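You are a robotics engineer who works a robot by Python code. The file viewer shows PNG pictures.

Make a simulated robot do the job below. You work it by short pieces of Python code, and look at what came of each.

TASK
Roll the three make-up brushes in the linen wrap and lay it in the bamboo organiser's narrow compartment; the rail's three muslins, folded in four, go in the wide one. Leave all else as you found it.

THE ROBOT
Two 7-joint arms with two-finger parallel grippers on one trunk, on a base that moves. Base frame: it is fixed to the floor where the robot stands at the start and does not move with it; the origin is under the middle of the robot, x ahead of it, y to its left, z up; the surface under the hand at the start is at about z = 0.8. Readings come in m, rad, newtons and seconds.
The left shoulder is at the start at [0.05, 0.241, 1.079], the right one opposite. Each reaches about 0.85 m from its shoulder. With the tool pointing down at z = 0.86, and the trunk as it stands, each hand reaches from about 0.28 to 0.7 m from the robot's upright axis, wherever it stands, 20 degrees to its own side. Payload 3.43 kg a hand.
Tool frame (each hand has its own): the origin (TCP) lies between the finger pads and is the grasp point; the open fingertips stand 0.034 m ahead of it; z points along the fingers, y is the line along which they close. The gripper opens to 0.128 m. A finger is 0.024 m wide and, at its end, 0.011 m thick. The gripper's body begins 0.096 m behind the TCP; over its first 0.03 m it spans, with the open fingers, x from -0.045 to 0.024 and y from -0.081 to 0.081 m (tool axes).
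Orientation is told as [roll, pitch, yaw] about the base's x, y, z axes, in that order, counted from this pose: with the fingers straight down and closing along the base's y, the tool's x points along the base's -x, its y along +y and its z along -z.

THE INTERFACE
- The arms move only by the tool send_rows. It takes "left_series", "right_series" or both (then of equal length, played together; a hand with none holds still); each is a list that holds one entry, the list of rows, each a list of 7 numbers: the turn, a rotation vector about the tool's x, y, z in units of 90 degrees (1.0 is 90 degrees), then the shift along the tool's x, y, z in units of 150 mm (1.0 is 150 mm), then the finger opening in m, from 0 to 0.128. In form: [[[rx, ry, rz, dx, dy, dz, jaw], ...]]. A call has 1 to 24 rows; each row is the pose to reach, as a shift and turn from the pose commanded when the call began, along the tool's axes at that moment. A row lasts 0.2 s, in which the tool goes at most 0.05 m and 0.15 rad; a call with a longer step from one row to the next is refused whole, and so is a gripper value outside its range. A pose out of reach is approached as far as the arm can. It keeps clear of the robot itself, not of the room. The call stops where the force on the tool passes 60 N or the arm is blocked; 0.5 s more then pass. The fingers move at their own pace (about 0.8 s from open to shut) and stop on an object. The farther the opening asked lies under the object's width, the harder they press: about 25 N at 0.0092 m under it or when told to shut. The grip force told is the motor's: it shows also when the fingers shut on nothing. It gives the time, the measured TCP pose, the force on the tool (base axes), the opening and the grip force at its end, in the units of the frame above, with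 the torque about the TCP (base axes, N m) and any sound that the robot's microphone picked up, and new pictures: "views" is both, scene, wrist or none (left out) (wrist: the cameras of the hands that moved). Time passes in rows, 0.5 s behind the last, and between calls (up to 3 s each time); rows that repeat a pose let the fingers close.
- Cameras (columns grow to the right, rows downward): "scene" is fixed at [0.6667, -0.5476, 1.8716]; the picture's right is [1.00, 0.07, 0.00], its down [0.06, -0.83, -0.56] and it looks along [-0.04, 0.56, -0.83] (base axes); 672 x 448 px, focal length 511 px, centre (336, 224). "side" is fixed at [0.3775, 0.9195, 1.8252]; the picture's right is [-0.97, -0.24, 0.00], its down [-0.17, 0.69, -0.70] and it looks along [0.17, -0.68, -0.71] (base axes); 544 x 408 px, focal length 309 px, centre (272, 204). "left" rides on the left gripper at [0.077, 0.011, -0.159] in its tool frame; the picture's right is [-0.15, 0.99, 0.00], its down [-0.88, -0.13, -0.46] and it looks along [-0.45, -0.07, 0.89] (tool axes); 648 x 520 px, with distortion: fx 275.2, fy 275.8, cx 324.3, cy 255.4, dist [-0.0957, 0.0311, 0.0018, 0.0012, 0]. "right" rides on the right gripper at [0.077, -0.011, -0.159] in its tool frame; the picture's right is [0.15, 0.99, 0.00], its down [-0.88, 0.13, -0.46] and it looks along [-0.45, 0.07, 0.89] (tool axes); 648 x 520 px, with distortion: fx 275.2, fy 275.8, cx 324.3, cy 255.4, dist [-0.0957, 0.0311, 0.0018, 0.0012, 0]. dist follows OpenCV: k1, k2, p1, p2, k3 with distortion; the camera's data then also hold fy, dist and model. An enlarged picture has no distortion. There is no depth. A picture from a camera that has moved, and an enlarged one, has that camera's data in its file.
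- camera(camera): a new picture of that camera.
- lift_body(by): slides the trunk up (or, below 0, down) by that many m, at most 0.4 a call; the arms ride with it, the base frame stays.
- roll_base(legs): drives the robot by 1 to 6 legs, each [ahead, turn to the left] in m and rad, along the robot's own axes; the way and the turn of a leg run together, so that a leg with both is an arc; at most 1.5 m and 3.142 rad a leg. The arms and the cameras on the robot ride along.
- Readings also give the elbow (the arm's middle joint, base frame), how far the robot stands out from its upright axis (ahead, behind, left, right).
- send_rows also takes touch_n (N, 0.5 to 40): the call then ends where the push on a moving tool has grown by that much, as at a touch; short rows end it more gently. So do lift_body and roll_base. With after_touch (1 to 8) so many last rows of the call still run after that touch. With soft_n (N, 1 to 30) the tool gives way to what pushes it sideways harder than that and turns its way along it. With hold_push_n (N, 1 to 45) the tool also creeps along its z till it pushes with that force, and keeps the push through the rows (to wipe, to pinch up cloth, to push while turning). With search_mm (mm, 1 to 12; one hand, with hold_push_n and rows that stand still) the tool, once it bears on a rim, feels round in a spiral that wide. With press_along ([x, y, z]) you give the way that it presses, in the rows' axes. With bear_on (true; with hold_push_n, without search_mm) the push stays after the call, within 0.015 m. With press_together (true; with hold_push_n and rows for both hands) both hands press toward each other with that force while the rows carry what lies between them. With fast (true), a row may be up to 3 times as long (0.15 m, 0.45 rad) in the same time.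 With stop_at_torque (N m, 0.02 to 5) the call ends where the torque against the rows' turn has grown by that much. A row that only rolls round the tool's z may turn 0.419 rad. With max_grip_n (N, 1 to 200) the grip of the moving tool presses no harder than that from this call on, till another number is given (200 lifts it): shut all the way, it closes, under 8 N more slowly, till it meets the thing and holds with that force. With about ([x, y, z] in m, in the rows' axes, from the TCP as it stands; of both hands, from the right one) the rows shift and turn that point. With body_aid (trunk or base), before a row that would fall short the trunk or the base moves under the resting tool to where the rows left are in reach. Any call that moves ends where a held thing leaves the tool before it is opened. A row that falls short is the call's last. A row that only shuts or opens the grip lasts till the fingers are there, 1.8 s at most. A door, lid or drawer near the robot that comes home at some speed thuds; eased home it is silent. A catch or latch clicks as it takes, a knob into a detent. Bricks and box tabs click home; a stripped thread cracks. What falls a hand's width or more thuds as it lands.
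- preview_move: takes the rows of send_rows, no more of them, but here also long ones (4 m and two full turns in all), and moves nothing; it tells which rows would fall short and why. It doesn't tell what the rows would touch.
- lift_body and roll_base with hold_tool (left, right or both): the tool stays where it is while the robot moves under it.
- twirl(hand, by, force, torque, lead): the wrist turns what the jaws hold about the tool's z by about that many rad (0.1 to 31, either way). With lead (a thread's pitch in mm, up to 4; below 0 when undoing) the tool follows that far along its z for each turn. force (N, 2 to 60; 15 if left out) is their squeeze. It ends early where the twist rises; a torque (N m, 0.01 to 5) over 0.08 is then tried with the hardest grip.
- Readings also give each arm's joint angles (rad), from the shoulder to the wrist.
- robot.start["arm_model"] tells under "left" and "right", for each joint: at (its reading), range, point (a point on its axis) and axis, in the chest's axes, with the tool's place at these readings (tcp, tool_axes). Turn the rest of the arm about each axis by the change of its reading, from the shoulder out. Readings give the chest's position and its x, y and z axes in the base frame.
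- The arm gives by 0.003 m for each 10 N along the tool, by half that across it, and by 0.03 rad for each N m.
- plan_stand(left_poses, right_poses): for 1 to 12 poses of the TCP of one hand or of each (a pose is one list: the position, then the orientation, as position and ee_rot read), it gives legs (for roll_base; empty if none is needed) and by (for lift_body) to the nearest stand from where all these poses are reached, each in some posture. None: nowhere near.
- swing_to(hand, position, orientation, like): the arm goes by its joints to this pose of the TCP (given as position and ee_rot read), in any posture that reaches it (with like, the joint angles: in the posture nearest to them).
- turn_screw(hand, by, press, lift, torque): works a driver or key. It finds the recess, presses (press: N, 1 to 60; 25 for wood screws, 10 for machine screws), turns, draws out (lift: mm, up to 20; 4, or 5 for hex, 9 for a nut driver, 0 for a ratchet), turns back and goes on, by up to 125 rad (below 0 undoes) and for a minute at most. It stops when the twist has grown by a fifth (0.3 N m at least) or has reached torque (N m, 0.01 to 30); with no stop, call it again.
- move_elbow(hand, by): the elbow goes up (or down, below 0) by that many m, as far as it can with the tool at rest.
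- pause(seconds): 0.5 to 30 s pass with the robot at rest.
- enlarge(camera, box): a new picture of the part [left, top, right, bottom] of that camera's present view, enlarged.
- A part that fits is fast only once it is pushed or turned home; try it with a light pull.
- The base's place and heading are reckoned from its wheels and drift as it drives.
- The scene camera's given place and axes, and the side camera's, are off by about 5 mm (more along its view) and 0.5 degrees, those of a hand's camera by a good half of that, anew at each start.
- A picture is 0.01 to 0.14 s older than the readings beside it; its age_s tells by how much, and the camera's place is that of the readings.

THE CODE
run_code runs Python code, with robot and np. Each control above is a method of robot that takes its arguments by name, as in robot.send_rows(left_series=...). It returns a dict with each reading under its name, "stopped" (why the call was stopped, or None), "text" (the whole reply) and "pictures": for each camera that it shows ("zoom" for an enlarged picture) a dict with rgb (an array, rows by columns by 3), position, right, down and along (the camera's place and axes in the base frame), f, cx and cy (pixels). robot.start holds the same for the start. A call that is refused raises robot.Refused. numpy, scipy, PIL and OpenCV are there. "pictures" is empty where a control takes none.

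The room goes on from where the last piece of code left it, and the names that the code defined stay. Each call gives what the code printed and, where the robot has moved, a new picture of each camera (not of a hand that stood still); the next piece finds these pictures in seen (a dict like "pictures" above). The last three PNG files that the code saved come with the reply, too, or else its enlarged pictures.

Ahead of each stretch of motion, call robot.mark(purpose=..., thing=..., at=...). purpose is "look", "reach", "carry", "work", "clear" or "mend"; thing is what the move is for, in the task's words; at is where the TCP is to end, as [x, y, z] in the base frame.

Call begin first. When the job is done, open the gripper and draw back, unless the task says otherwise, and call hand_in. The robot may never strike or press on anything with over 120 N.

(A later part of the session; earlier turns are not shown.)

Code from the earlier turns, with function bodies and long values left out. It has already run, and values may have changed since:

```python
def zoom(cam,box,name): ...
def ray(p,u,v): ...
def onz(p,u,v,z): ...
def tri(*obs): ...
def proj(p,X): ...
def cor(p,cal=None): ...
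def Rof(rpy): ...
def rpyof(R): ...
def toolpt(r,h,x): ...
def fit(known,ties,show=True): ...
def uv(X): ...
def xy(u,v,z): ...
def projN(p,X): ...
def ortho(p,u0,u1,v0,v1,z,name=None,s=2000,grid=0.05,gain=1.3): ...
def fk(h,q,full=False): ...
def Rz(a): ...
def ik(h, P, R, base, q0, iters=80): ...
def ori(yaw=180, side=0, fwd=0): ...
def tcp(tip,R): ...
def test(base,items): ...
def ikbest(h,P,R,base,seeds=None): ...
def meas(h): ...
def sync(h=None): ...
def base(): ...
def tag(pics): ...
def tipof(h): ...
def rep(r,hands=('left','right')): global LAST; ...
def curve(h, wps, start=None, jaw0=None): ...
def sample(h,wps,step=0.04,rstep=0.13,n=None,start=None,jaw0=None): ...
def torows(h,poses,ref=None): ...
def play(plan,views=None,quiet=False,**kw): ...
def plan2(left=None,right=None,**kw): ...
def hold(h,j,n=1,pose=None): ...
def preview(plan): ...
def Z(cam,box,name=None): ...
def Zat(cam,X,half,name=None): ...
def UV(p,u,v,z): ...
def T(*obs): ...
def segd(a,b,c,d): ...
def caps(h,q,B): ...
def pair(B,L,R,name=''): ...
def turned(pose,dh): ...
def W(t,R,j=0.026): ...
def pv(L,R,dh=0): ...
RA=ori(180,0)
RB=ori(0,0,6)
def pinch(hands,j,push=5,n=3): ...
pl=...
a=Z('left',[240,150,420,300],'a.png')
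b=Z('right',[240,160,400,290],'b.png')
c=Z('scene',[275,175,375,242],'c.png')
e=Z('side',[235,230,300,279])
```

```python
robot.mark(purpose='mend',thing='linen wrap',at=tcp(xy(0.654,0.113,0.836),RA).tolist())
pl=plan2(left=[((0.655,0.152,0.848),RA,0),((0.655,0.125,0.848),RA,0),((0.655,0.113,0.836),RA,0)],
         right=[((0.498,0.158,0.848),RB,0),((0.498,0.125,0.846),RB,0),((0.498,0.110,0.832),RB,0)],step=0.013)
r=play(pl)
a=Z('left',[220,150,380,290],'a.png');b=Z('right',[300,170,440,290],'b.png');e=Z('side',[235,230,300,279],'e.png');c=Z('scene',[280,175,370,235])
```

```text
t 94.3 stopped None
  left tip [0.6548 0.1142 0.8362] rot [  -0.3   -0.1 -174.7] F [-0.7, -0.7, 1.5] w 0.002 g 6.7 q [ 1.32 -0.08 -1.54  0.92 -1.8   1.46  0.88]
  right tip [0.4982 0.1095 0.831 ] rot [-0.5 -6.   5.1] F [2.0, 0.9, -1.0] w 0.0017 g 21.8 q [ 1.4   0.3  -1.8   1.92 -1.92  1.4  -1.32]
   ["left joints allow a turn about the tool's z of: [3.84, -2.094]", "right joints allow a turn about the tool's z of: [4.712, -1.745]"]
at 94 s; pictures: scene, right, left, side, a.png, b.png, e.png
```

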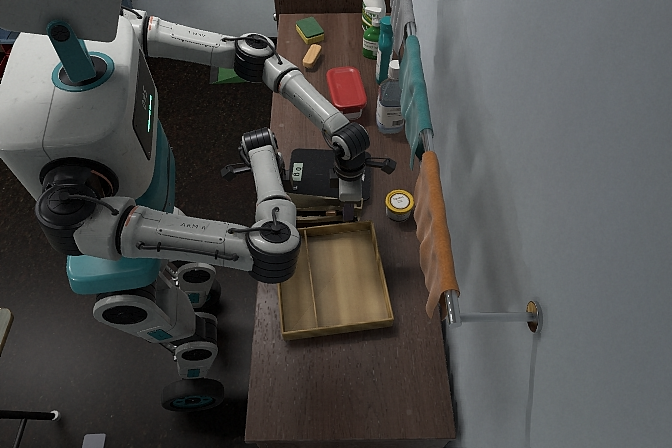

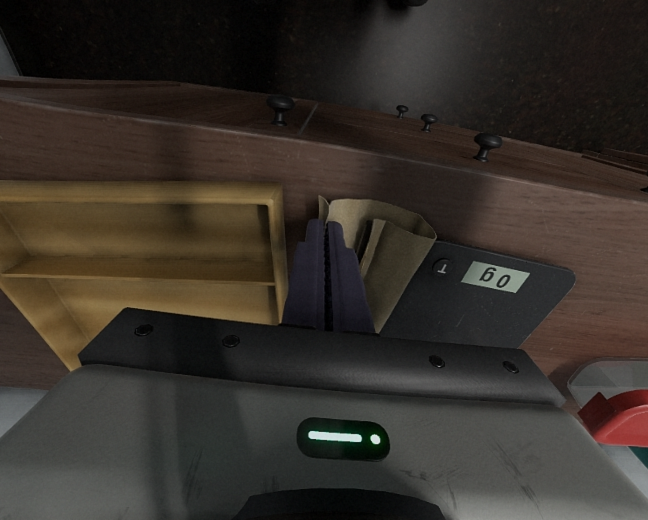

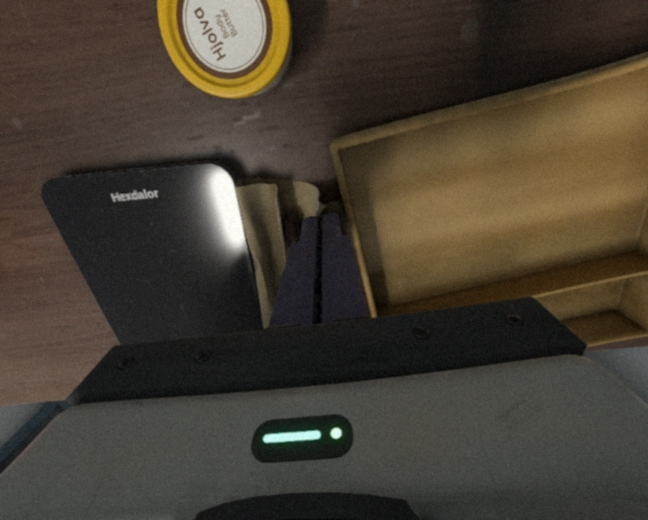

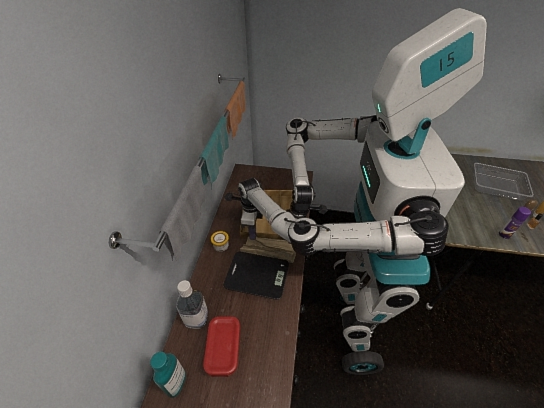

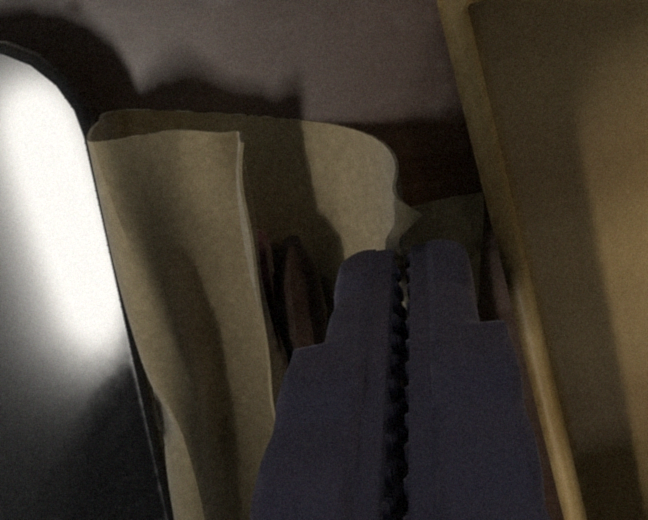

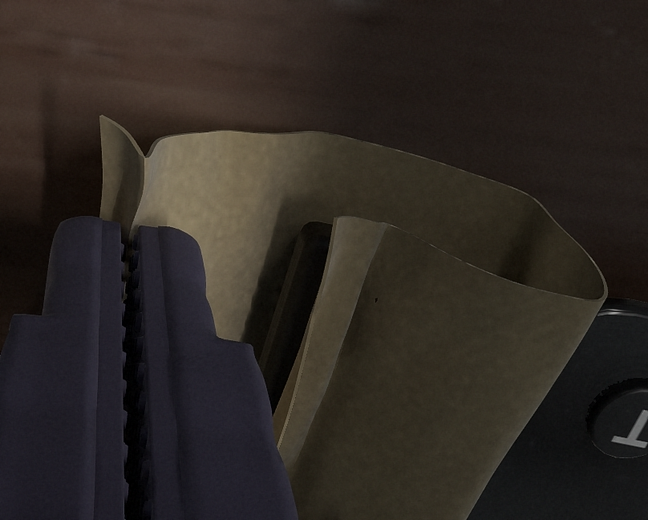

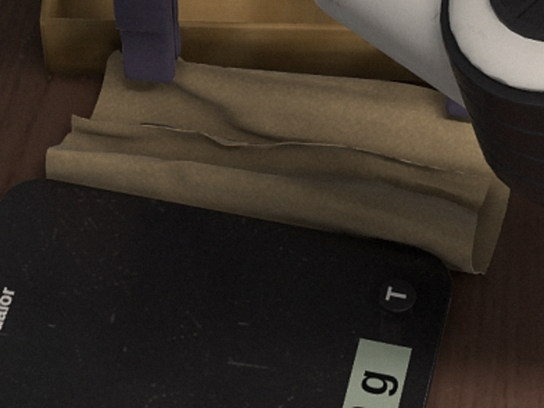

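```python
robot.mark(purpose='mend',thing='linen wrap',at=tcp(xy(0.655,0.075,0.858),RA).tolist())
pl=plan2(left=[((0.655,0.108,0.847),RA,0),((0.655,0.092,0.853),RA,0),((0.655,0.072,0.857),RA,0)],
         right=[((0.497,0.105,0.844),RB,0),((0.497,0.09,0.852),RB,0),((0.497,0.073,0.856),RB,0)],step=0.009)
preview(pl)
r=play(pl)
a=Z('left',[190,150,360,290],'a.png');b=Z('right',[310,170,450,290],'b.png');e=Z('side',[235,225,305,279],'e.png');c=Z('scene',[280,175,370,235])
```

```text
every row is in reach
t 96.4 stopped None
  left tip [0.6554 0.0734 0.8567] rot [  -0.3   -0.2 -174.7] F [-2.2, 0.2, 1.0] w 0.002 g 7.4 q [ 1.36 -0.21 -1.53  0.79 -1.78  1.49  0.88]
  right tip [0.4977 0.0728 0.8558] rot [-0.6 -6.1  5. ] F [2.6, 1.2, -1.5] w 0.0017 g 22.2 q [ 1.46  0.43 -1.78  2.05 -1.89  1.43 -1.34]
   ["left joints allow a turn about the tool's z of: [3.84, -2.094]", "right joints allow a turn about the tool's z of: [4.712, -1.745]"]
at 96 s; pictures: scene, right, left, side, a.png, b.png, e.png
```

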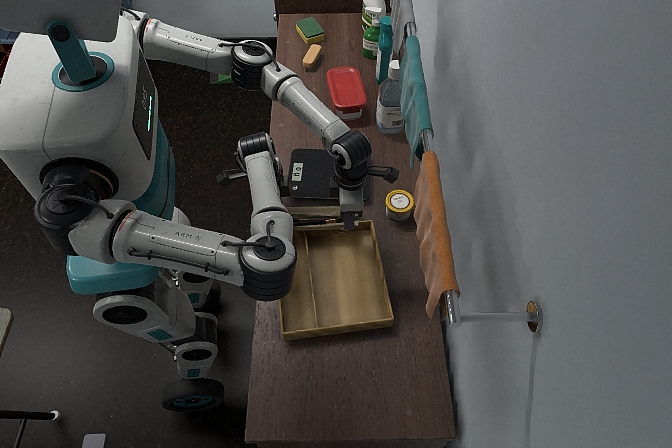

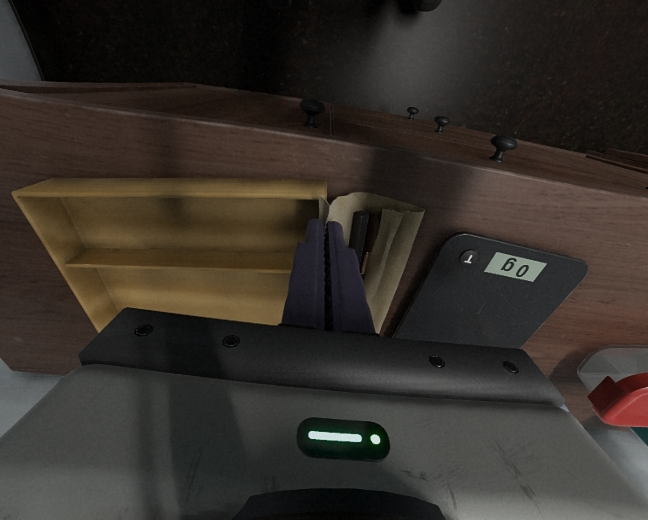

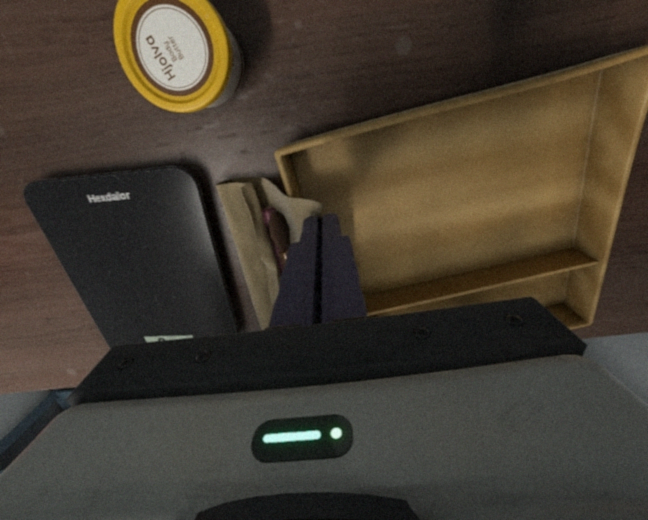

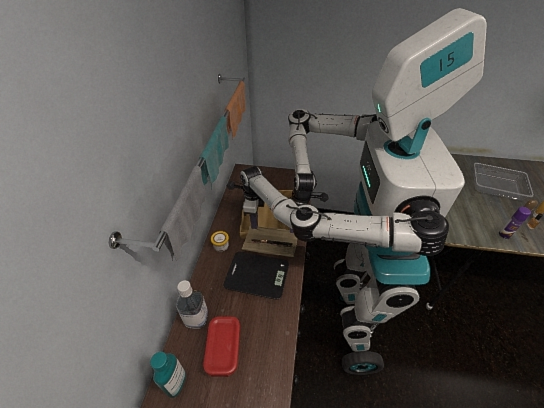

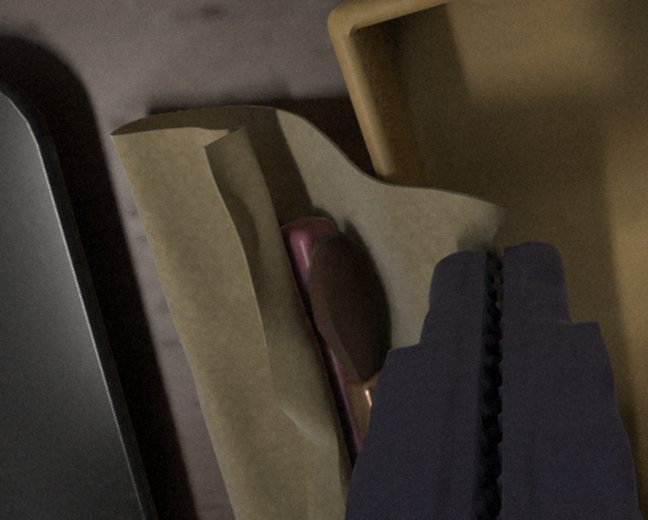

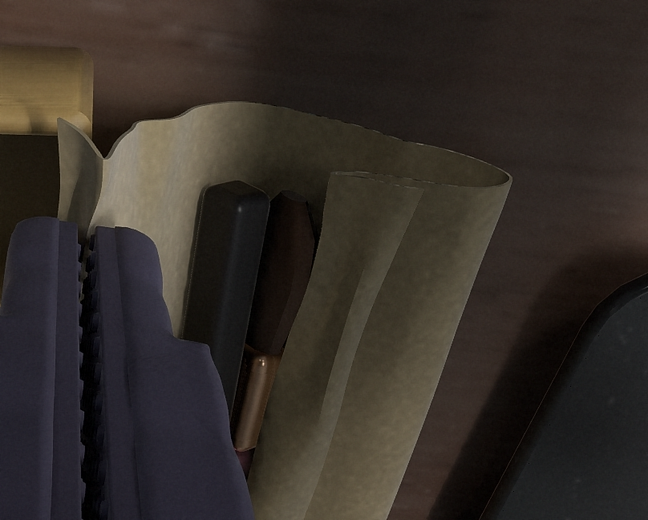

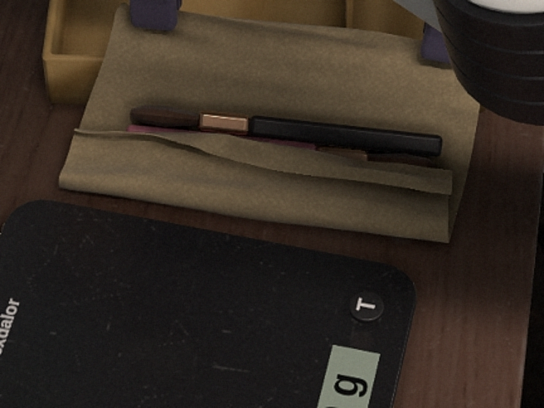

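```python
robot.mark(purpose='work',thing='linen wrap',at=tcp(xy(0.656,0.18,0.853),RA).tolist())
pl=plan2(left=[((0.656,0.10,0.851),RA,0),((0.656,0.125,0.843),RA,0),((0.656,0.155,0.846),RA,0),((0.656,0.178,0.853),RA,0)],
         right=[((0.497,0.10,0.846),RB,0),((0.497,0.125,0.839),RB,0),((0.497,0.158,0.843),RB,0),((0.497,0.183,0.85),RB,0)],step=0.010)
r=play(pl)
a=Z('left',[250,150,420,290],'a.png');b=Z('right',[240,160,400,290],'b.png');e=Z('side',[235,225,305,279],'e.png');c=Z('scene',[280,175,370,235])
```

```text
t 99.4 stopped None
  left tip [0.656  0.1796 0.8526] rot [  -0.3   -0.2 -174.7] F [-1.6, -0.1, 0.6] w 0.002 g 6.9 q [ 1.35  0.12 -1.53  1.11 -1.77  1.49  0.86]
  right tip [0.4975 0.1824 0.8489] rot [-0.6 -6.2  5. ] F [4.0, -0.8, -0.7] w 0.0017 g 22.2 q [ 1.42  0.07 -1.74  1.71 -1.85  1.45 -1.32]
   ["left joints allow a turn about the tool's z of: [3.84, -2.094]", "right joints allow a turn about the tool's z of: [4.712, -1.571]"]
at 99 s; pictures: scene, right, left, side, a.png, b.png, e.png
```

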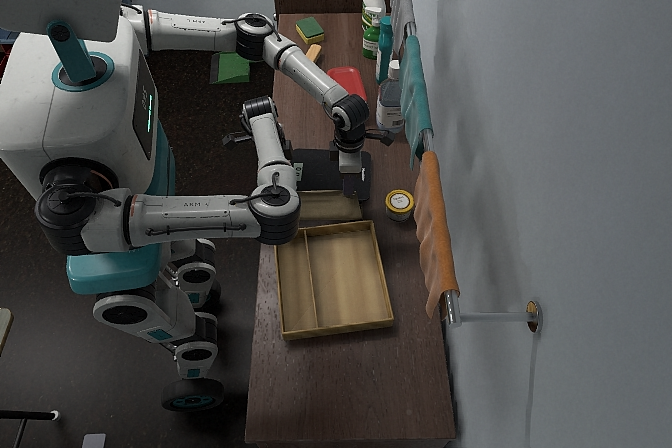

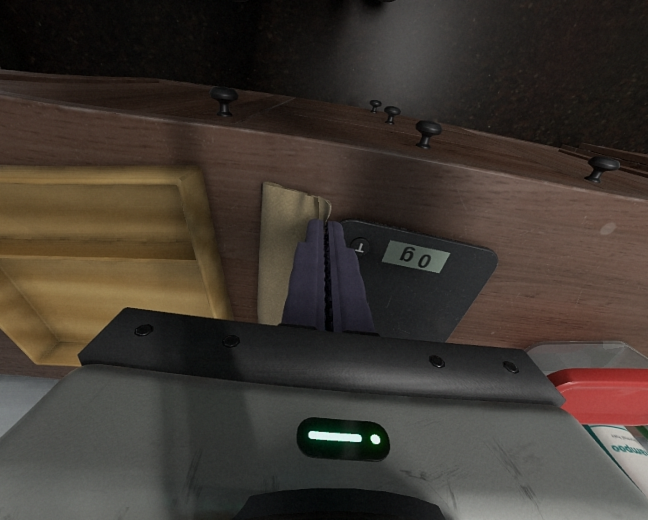

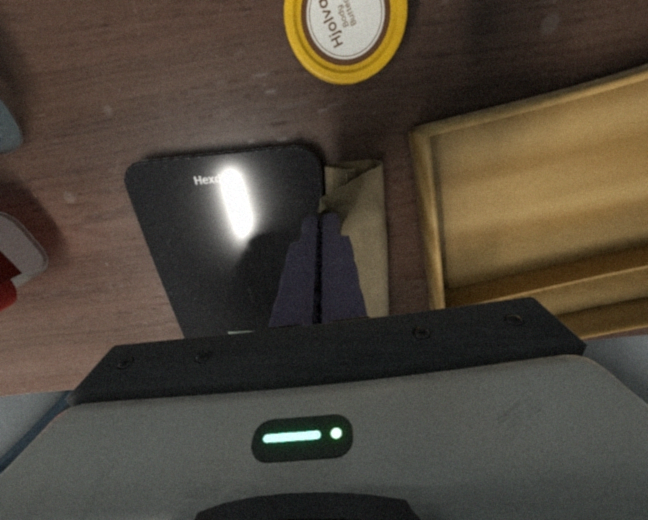

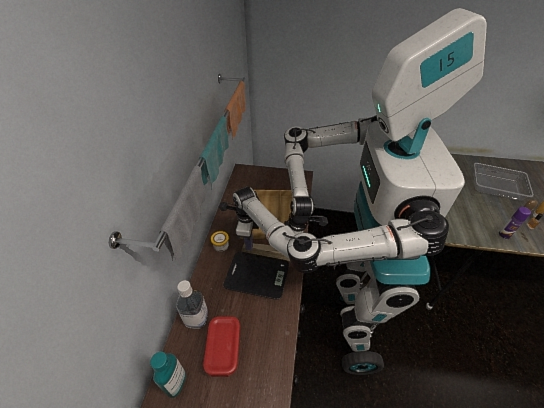

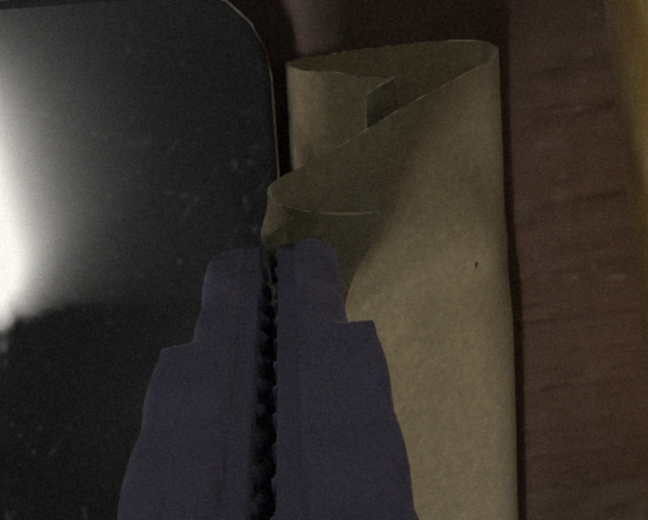

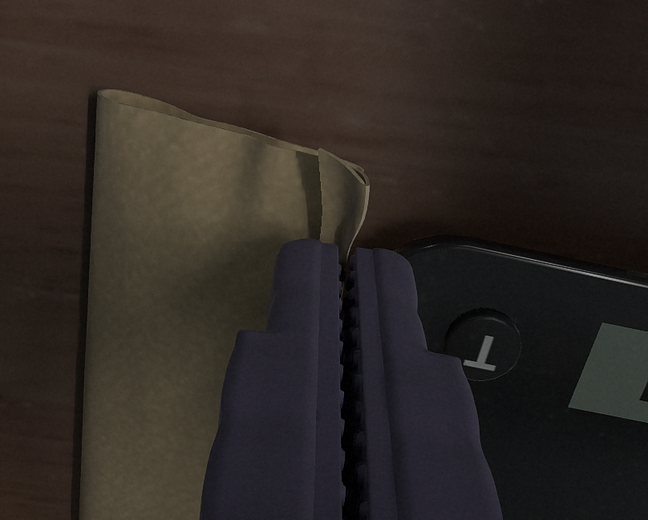

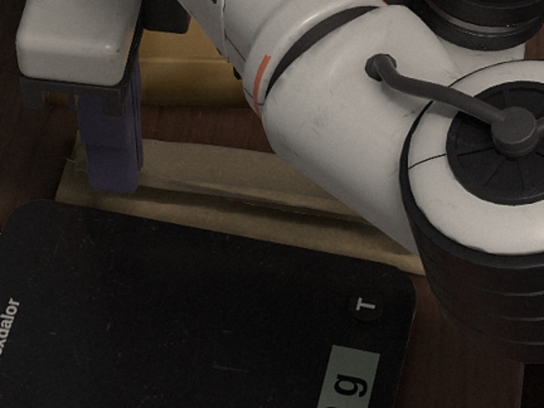

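```python
print('front',UV(a,497,60,0.81),UV(a,512,300,0.81),UV(b,98,95,0.81),'rear',UV(a,287,68,0.81),'crease',UV(a,395,78,0.815),UV(e,425,272,0.81))
pl=plan2(left=[((0.657,0.203,0.864),RA,0)],right=[((0.497,0.209,0.862),RB,0)],step=0.009)
r=play(pl)
a=Z('left',[280,140,450,280],'a.png');b=Z('right',[220,150,380,280],'b.png');e=Z('side',[235,225,305,279],'e.png');c=Z('scene',[280,175,370,235])
```

```text
front [0.689  0.1257 0.81  ] [0.6311 0.1246 0.81  ] [0.4773 0.1281 0.81  ] rear [0.6939 0.172  0.81  ] crease [0.6893 0.1488 0.815 ] [0.4938 0.1898 0.81  ]
t 100.8 stopped None
  left tip [0.6569 0.2043 0.8638] rot [  -0.3   -0.2 -174.8] F [-3.2, -1.6, -0.4] w 0.002 g 7.6 q [ 1.37  0.19 -1.52  1.16 -1.76  1.51  0.84]
  right tip [0.4978 0.2086 0.8605] rot [-0.6 -6.2  5. ] F [4.6, -0.8, -1.0] w 0.0017 g 22.1 q [ 1.43 -0.01 -1.72  1.62 -1.82  1.47 -1.34]
   ["left joints allow a turn about the tool's z of: [3.84, -2.269]", "right joints allow a turn about the tool's z of: [4.712, -1.571]"]
at 101 s; pictures: scene, right, left, side, a.png, b.png, e.png
```

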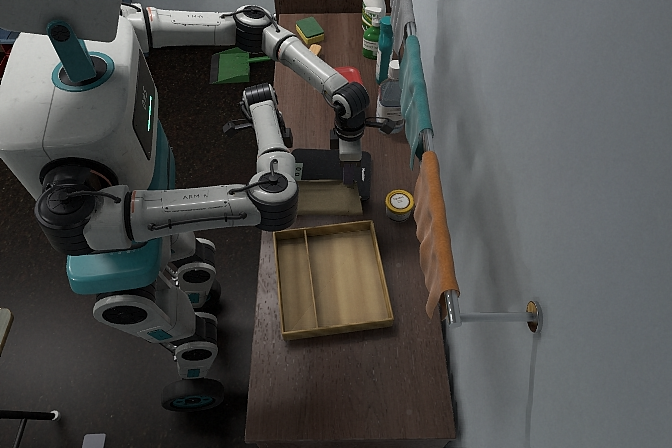

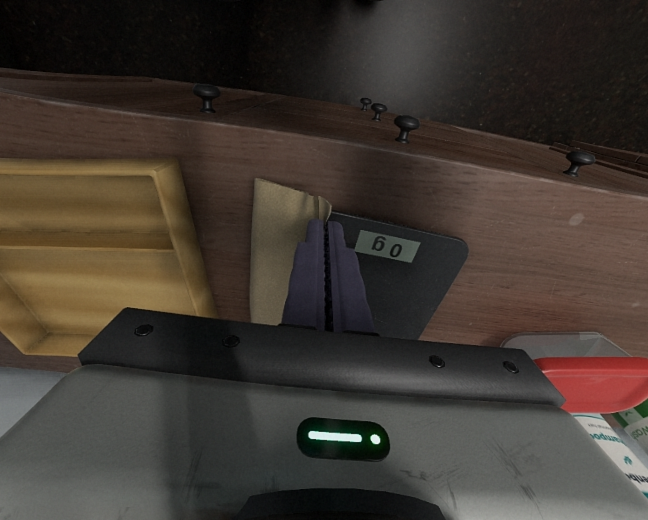

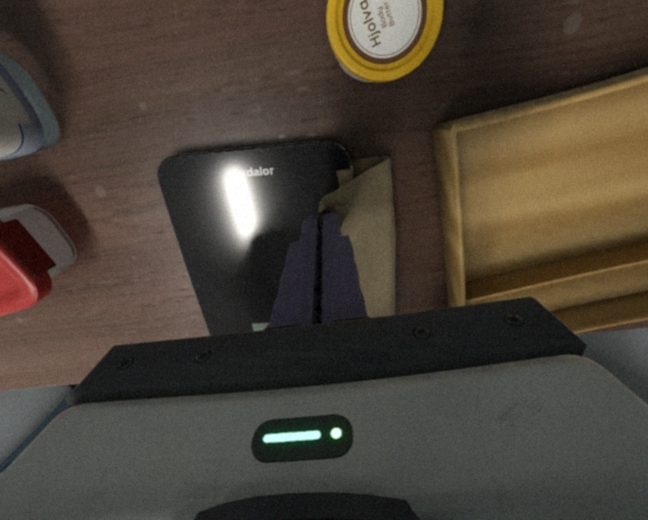

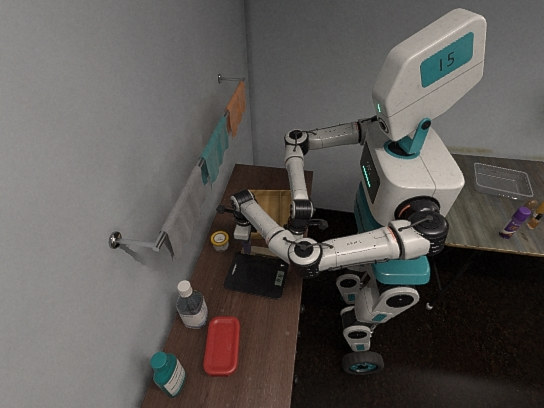

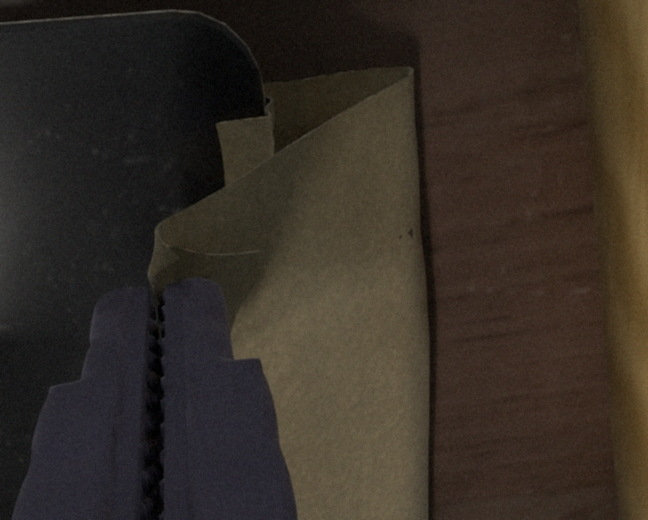

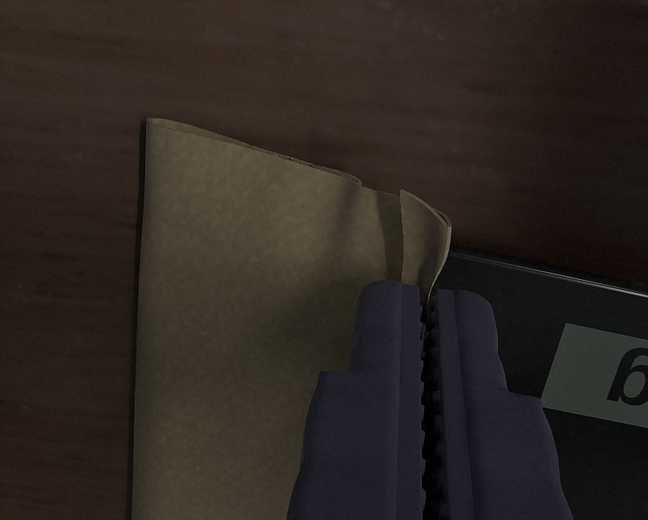

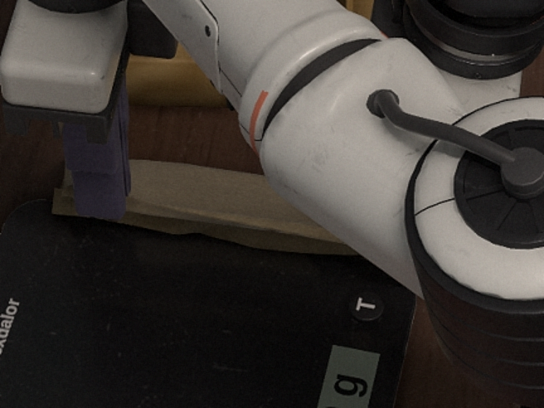

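```python
RC=ori(0,0,14)
robot.mark(purpose='work',thing='linen wrap',at=tcp(xy(0.62,0.14,0.817),RA).tolist())
pl=plan2(left=[((0.63,0.20,0.84),RA,0),((0.62,0.192,0.8225),RA,0)],right=[((0.506,0.205,0.84),ori(0,0,12),0),((0.511,0.197,0.8245),RC,0)],step=0.012)
p2={h:sample(h,w,n=9,start=pl[h][-1][:2],jaw0=0) for h,w in dict(
 left=[((0.62,0.178,0.8215),RA,0),((0.62,0.165,0.8172),RA,0),((0.62,0.143,0.8165),RA,0)],
 right=[((0.511,0.183,0.8235),RC,0),((0.511,0.168,0.8215),RC,0),((0.511,0.145,0.821),RC,0)]).items()}
pl={h:pl[h]+p2[h] for h in pl}
preview(pl)
r=play(pl)
a=Z('left',[230,120,400,280],'a.png');b=Z('right',[280,160,440,290],'b.png');e=Z('side',[235,225,305,279],'e.png');c=Z('scene',[280,175,370,235])
```

```text
every row is in reach
t 104.1 stopped None
  left tip [0.6197 0.1449 0.8174] rot [  -0.4   -0.1 -174.7] F [-0.1, 0.1, 1.0] w 0.002 g 7.6 q [ 1.28  0.1  -1.57  1.21 -1.83  1.45  1.  ]
  right tip [0.5108 0.1438 0.8203] rot [ -0.3 -13.8   4.9] F [2.8, 0.3, -0.8] w 0.0017 g 22.1 q [ 1.41  0.16 -1.87  1.86 -2.05  1.4  -1.2 ]
   ["left joints allow a turn about the tool's z of: [4.014, -2.094]", "right joints allow a turn about the tool's z of: [4.887, -1.92]"]
at 104 s; pictures: scene, right, left, side, a.png, b.png, e.png
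```

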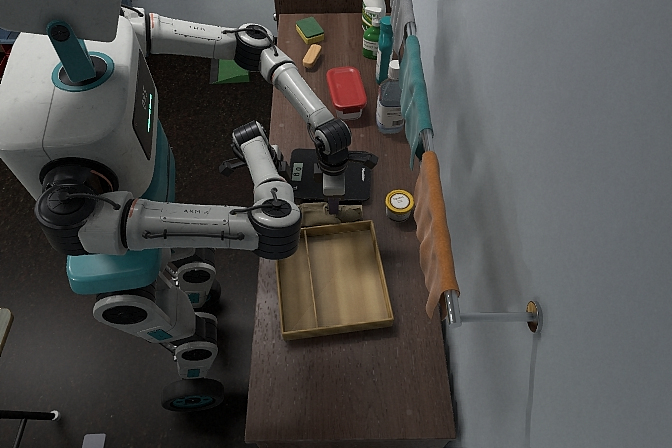

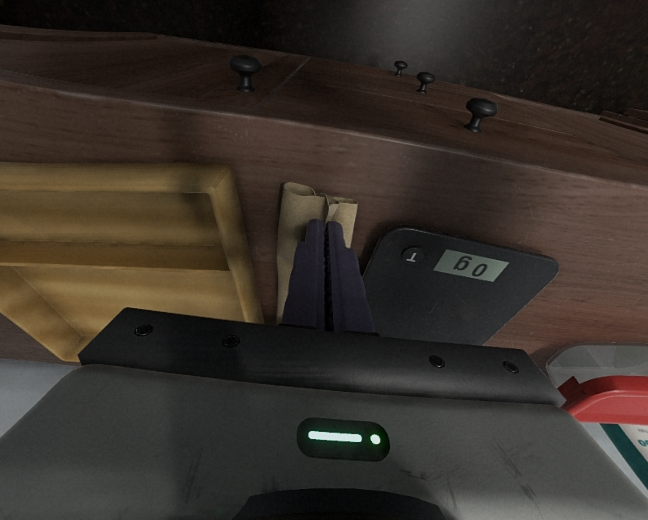

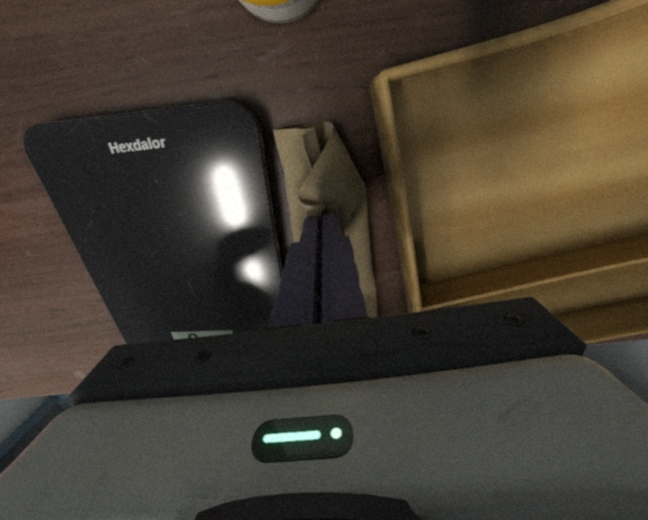

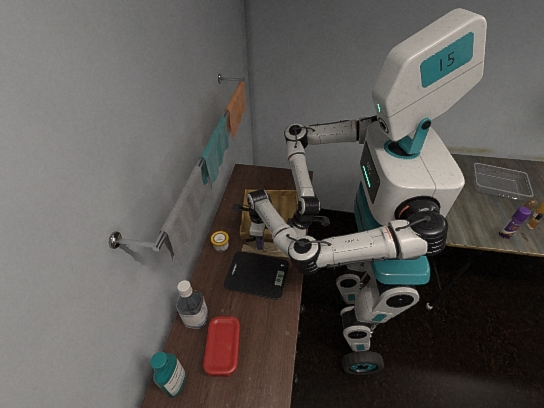

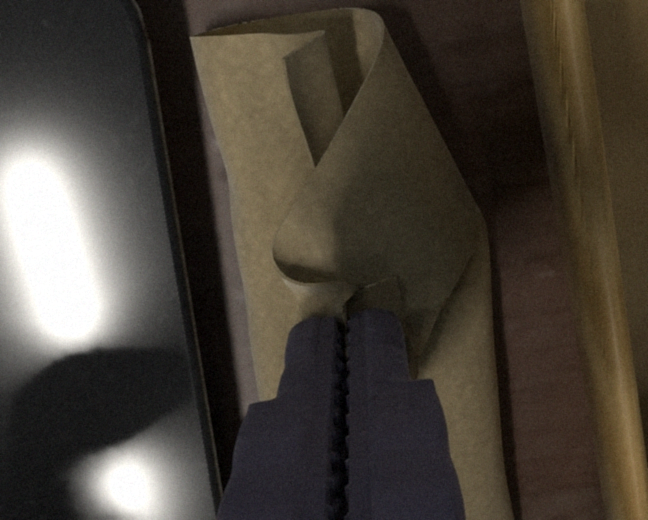

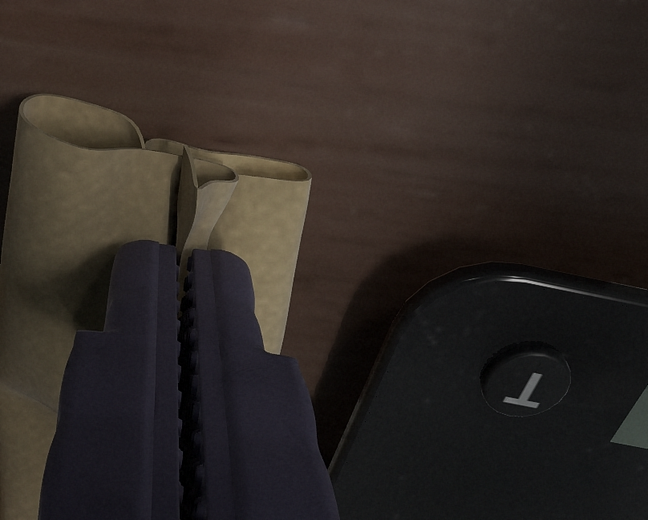

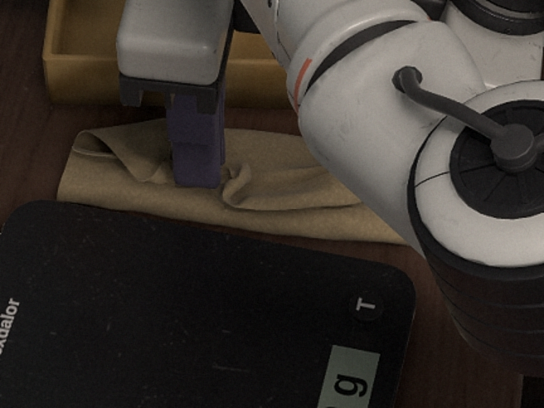

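```python
pl=plan2(left=[((0.625,0.135,0.835),RA,0),((0.65,0.112,0.858),RA,0),((0.657,0.105,0.862),RA,0)],right=[((0.508,0.135,0.838),ori(0,0,12),0),((0.498,0.112,0.858),RB,0),((0.497,0.105,0.862),RB,0)],step=0.012)
r=play(pl)
a=Z('left',[220,150,380,290],'a.png');b=Z('right',[300,170,440,290],'b.png');e=Z('side',[235,225,305,279],'e.png');c=Z('scene',[280,175,370,235])
```

```text
t 106.2 stopped None
  left tip [0.6565 0.1059 0.8621] rot [  -0.3   -0.2 -174.7] F [-1.6, -0.6, -0.5] w 0.002 g 7.6 q [ 1.37 -0.1  -1.52  0.92 -1.77  1.51  0.89]
  right tip [0.4983 0.1049 0.8612] rot [-0.3 -6.2  5.1] F [3.8, 0.9, -0.9] w 0.0017 g 21.9 q [ 1.48  0.32 -1.78  1.97 -1.85  1.42 -1.31]
   ["left joints allow a turn about the tool's z of: [3.84, -2.094]", "right joints allow a turn about the tool's z of: [4.538, -1.745]"]
at 106 s; pictures: scene, right, left, side, a.png, b.png, e.png
```

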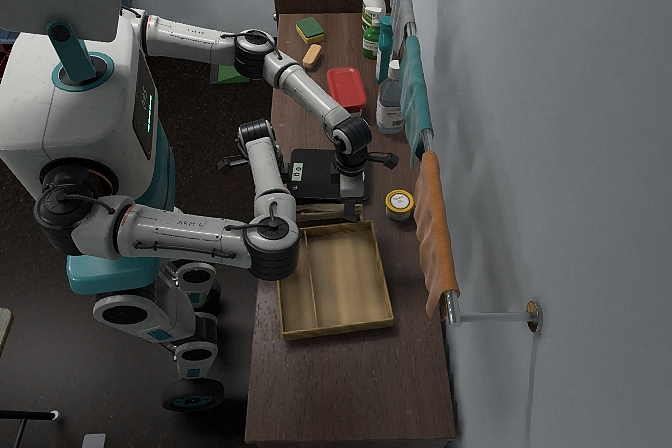

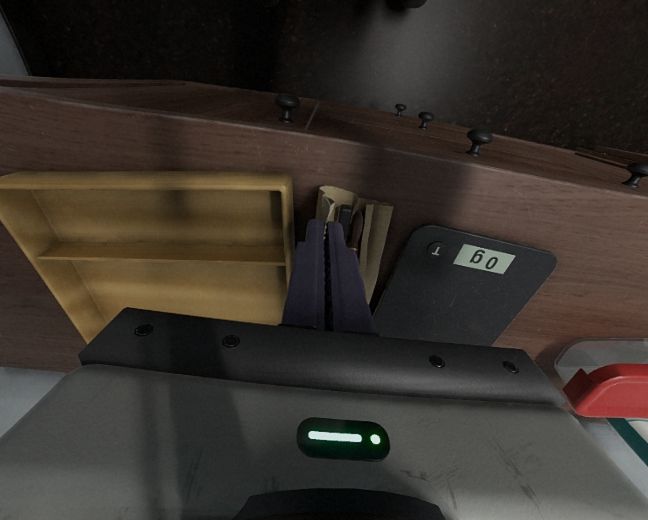

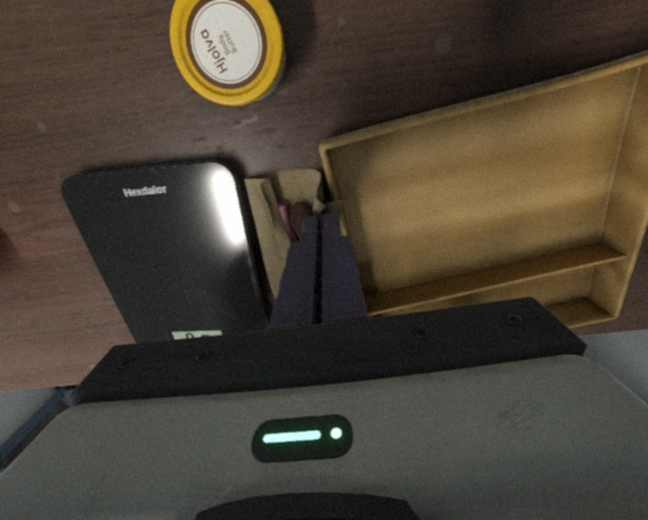

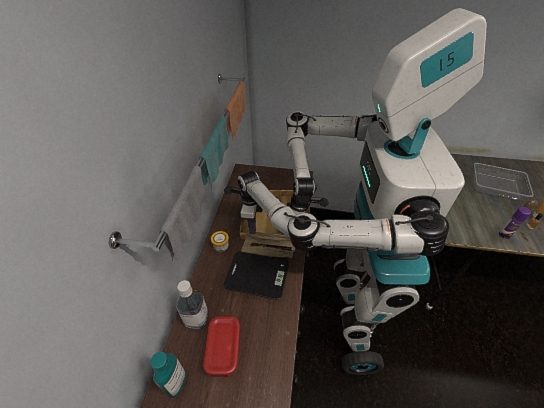

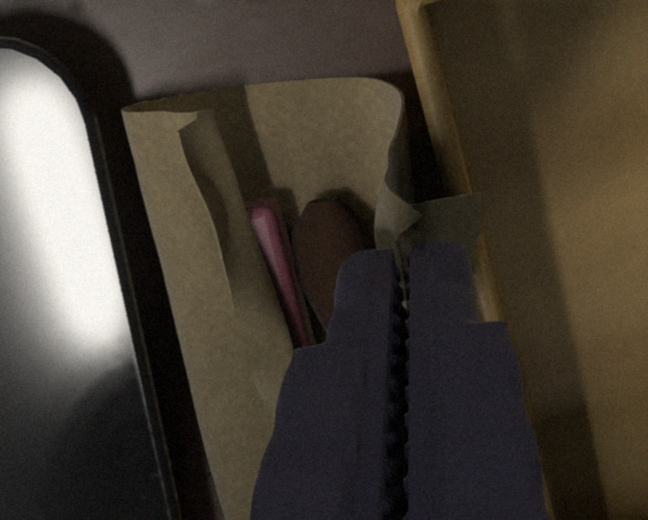

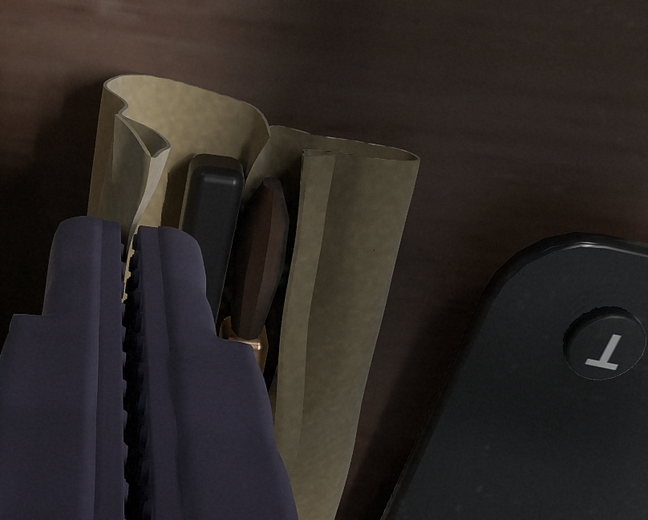

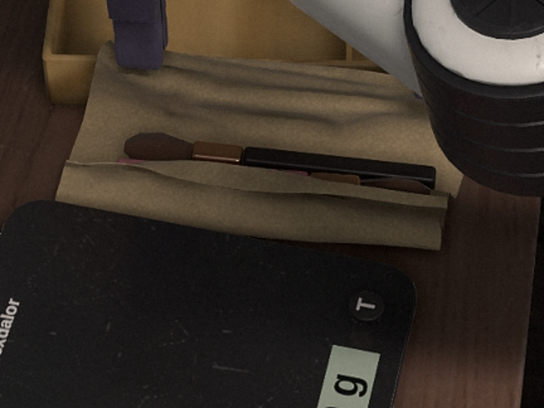

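```python
robot.mark(purpose='work',thing='linen wrap',at=tcp(xy(0.658,0.195,0.858),RA).tolist())
pl=plan2(left=[((0.658,0.13,0.856),RA,0),((0.658,0.165,0.85),RA,0),((0.658,0.194,0.857),RA,0)],
         right=[((0.496,0.13,0.855),RB,0),((0.496,0.168,0.848),RB,0),((0.496,0.200,0.855),RB,0)],step=0.011)
r=play(pl)
a=Z('left',[270,130,440,270],'a.png');b=Z('right',[220,150,380,280],'b.png');e=Z('side',[235,225,305,279],'e.png');c=Z('scene',[280,175,370,235])
```

```text
t 108.8 stopped None
  left tip [0.6569 0.1951 0.857 ] rot [  -0.3   -0.3 -174.8] F [-2.1, -1.1, -0.2] w 0.002 g 7.2 q [ 1.36  0.16 -1.52  1.13 -1.76  1.5   0.84]
  right tip [0.4975 0.1993 0.8528] rot [-0.4 -6.   5.1] F [4.5, -0.4, -1.5] w 0.0017 g 22.8 q [ 1.44  0.02 -1.75  1.66 -1.82  1.43 -1.33]
   ["left joints allow a turn about the tool's z of: [3.84, -2.269]", "right joints allow a turn about the tool's z of: [4.712, -1.571]"]
at 109 s; pictures: scene, right, left, side, a.png, b.png, e.png
```

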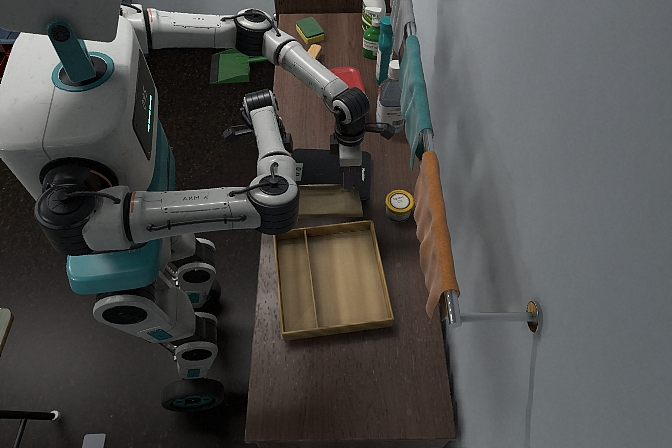

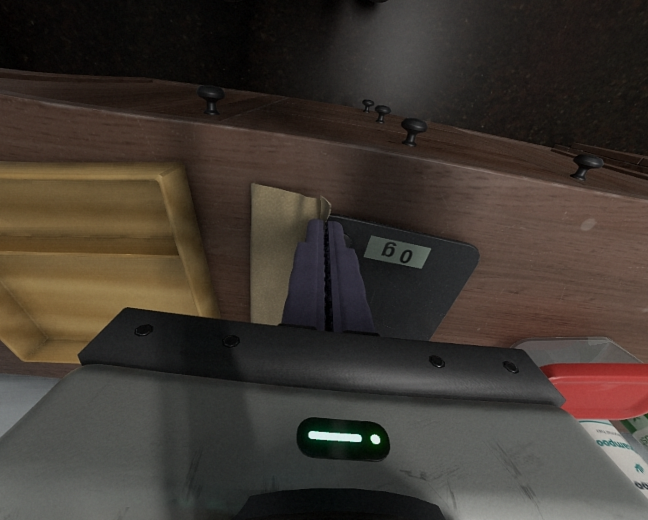

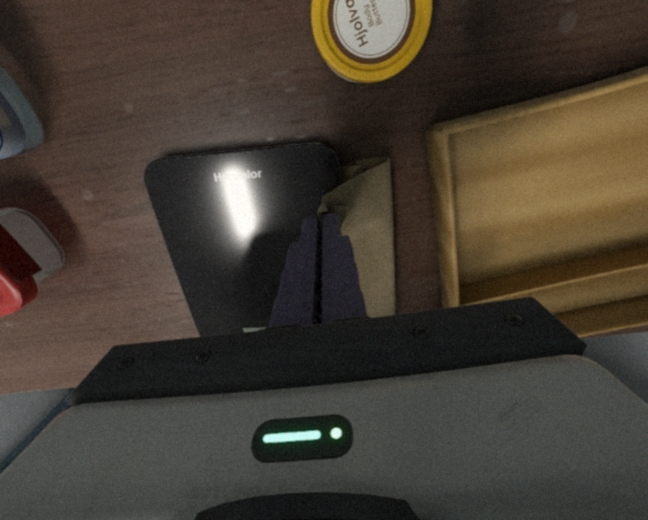

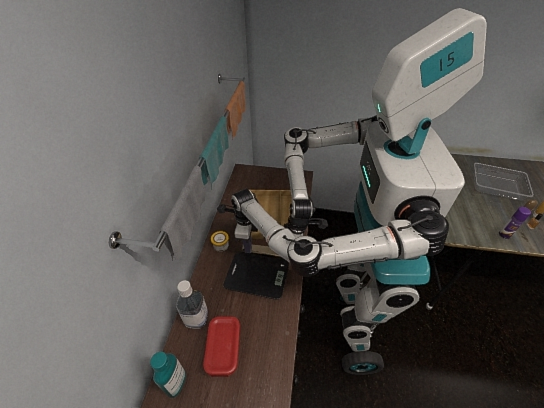

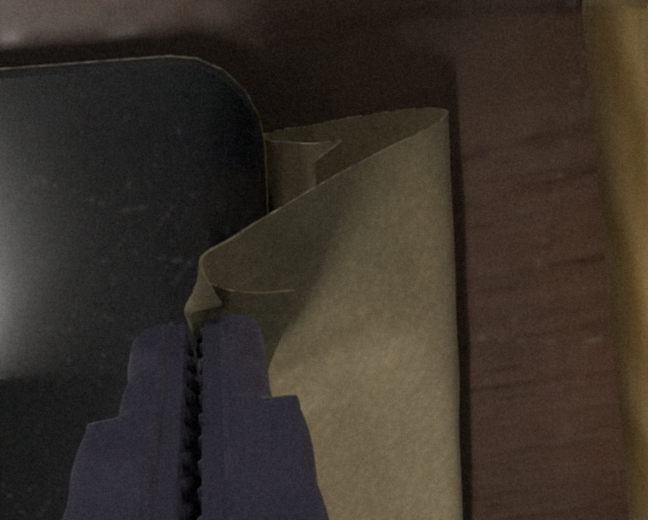

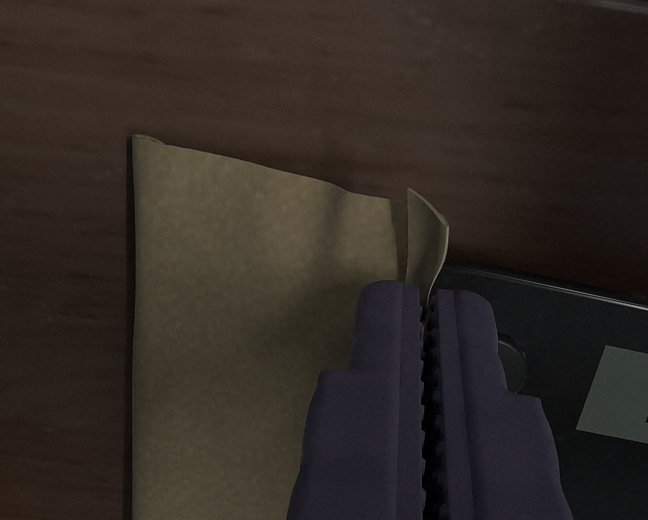

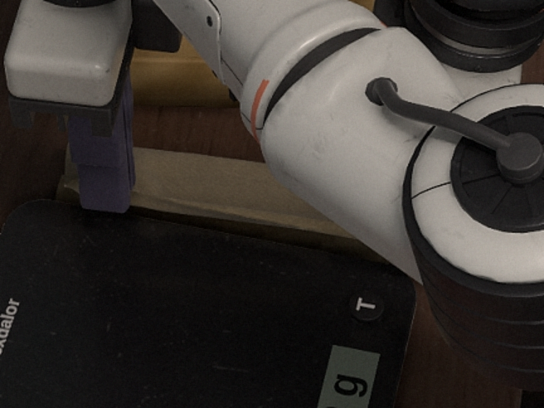

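```python
sync()
pl=plan2(left=[((0.658,0.204,0.838),RA,0),((0.658,0.206,0.8235),RA,0)],right=[((0.495,0.209,0.836),RB,0),((0.494,0.211,0.8245),RB,0)],step=0.012)
for h in pl: pl[h]+=[(pl[h][-1][0],pl[h][-1][1],0.014)]*2
p2={h:sample(h,w,n=5,start=pl[h][-1][:2],jaw0=0.014) for h,w in dict(left=[((0.658,0.214,0.8225),RA,0.014),((0.655,0.216,0.84),RA,0.014)],right=[((0.494,0.219,0.825),RB,0.014),((0.505,0.218,0.845),ori(0,0,10),0.014)]).items()}
r=play({h:pl[h]+p2[h] for h in pl})
a=Z('left',[270,130,440,270],'a.png');b=Z('right',[220,150,380,280],'b.png');c=Z('scene',[280,170,370,230],'c.png')
```

```text
t 111.9 stopped None
  left tip [0.6565 0.2162 0.8401] rot [   0.2    0.2 -174.9] F [0.2, -0.9, -0.2] w 0.014 g 0.1 q [ 1.33  0.22 -1.54  1.17 -1.78  1.46  0.82]
  right tip [0.5035 0.218  0.8455] rot [ 0.  -9.9  5. ] F [1.5, 0.1, -2.0] w 0.0137 g 0.0 q [ 1.44 -0.05 -1.78  1.61 -1.88  1.42 -1.29]
   ["left joints allow a turn about the tool's z of: [3.84, -2.269]", "right joints allow a turn about the tool's z of: [4.712, -1.745]"]
at 112 s; pictures: scene, right, left, side, a.png, b.png, c.png
```

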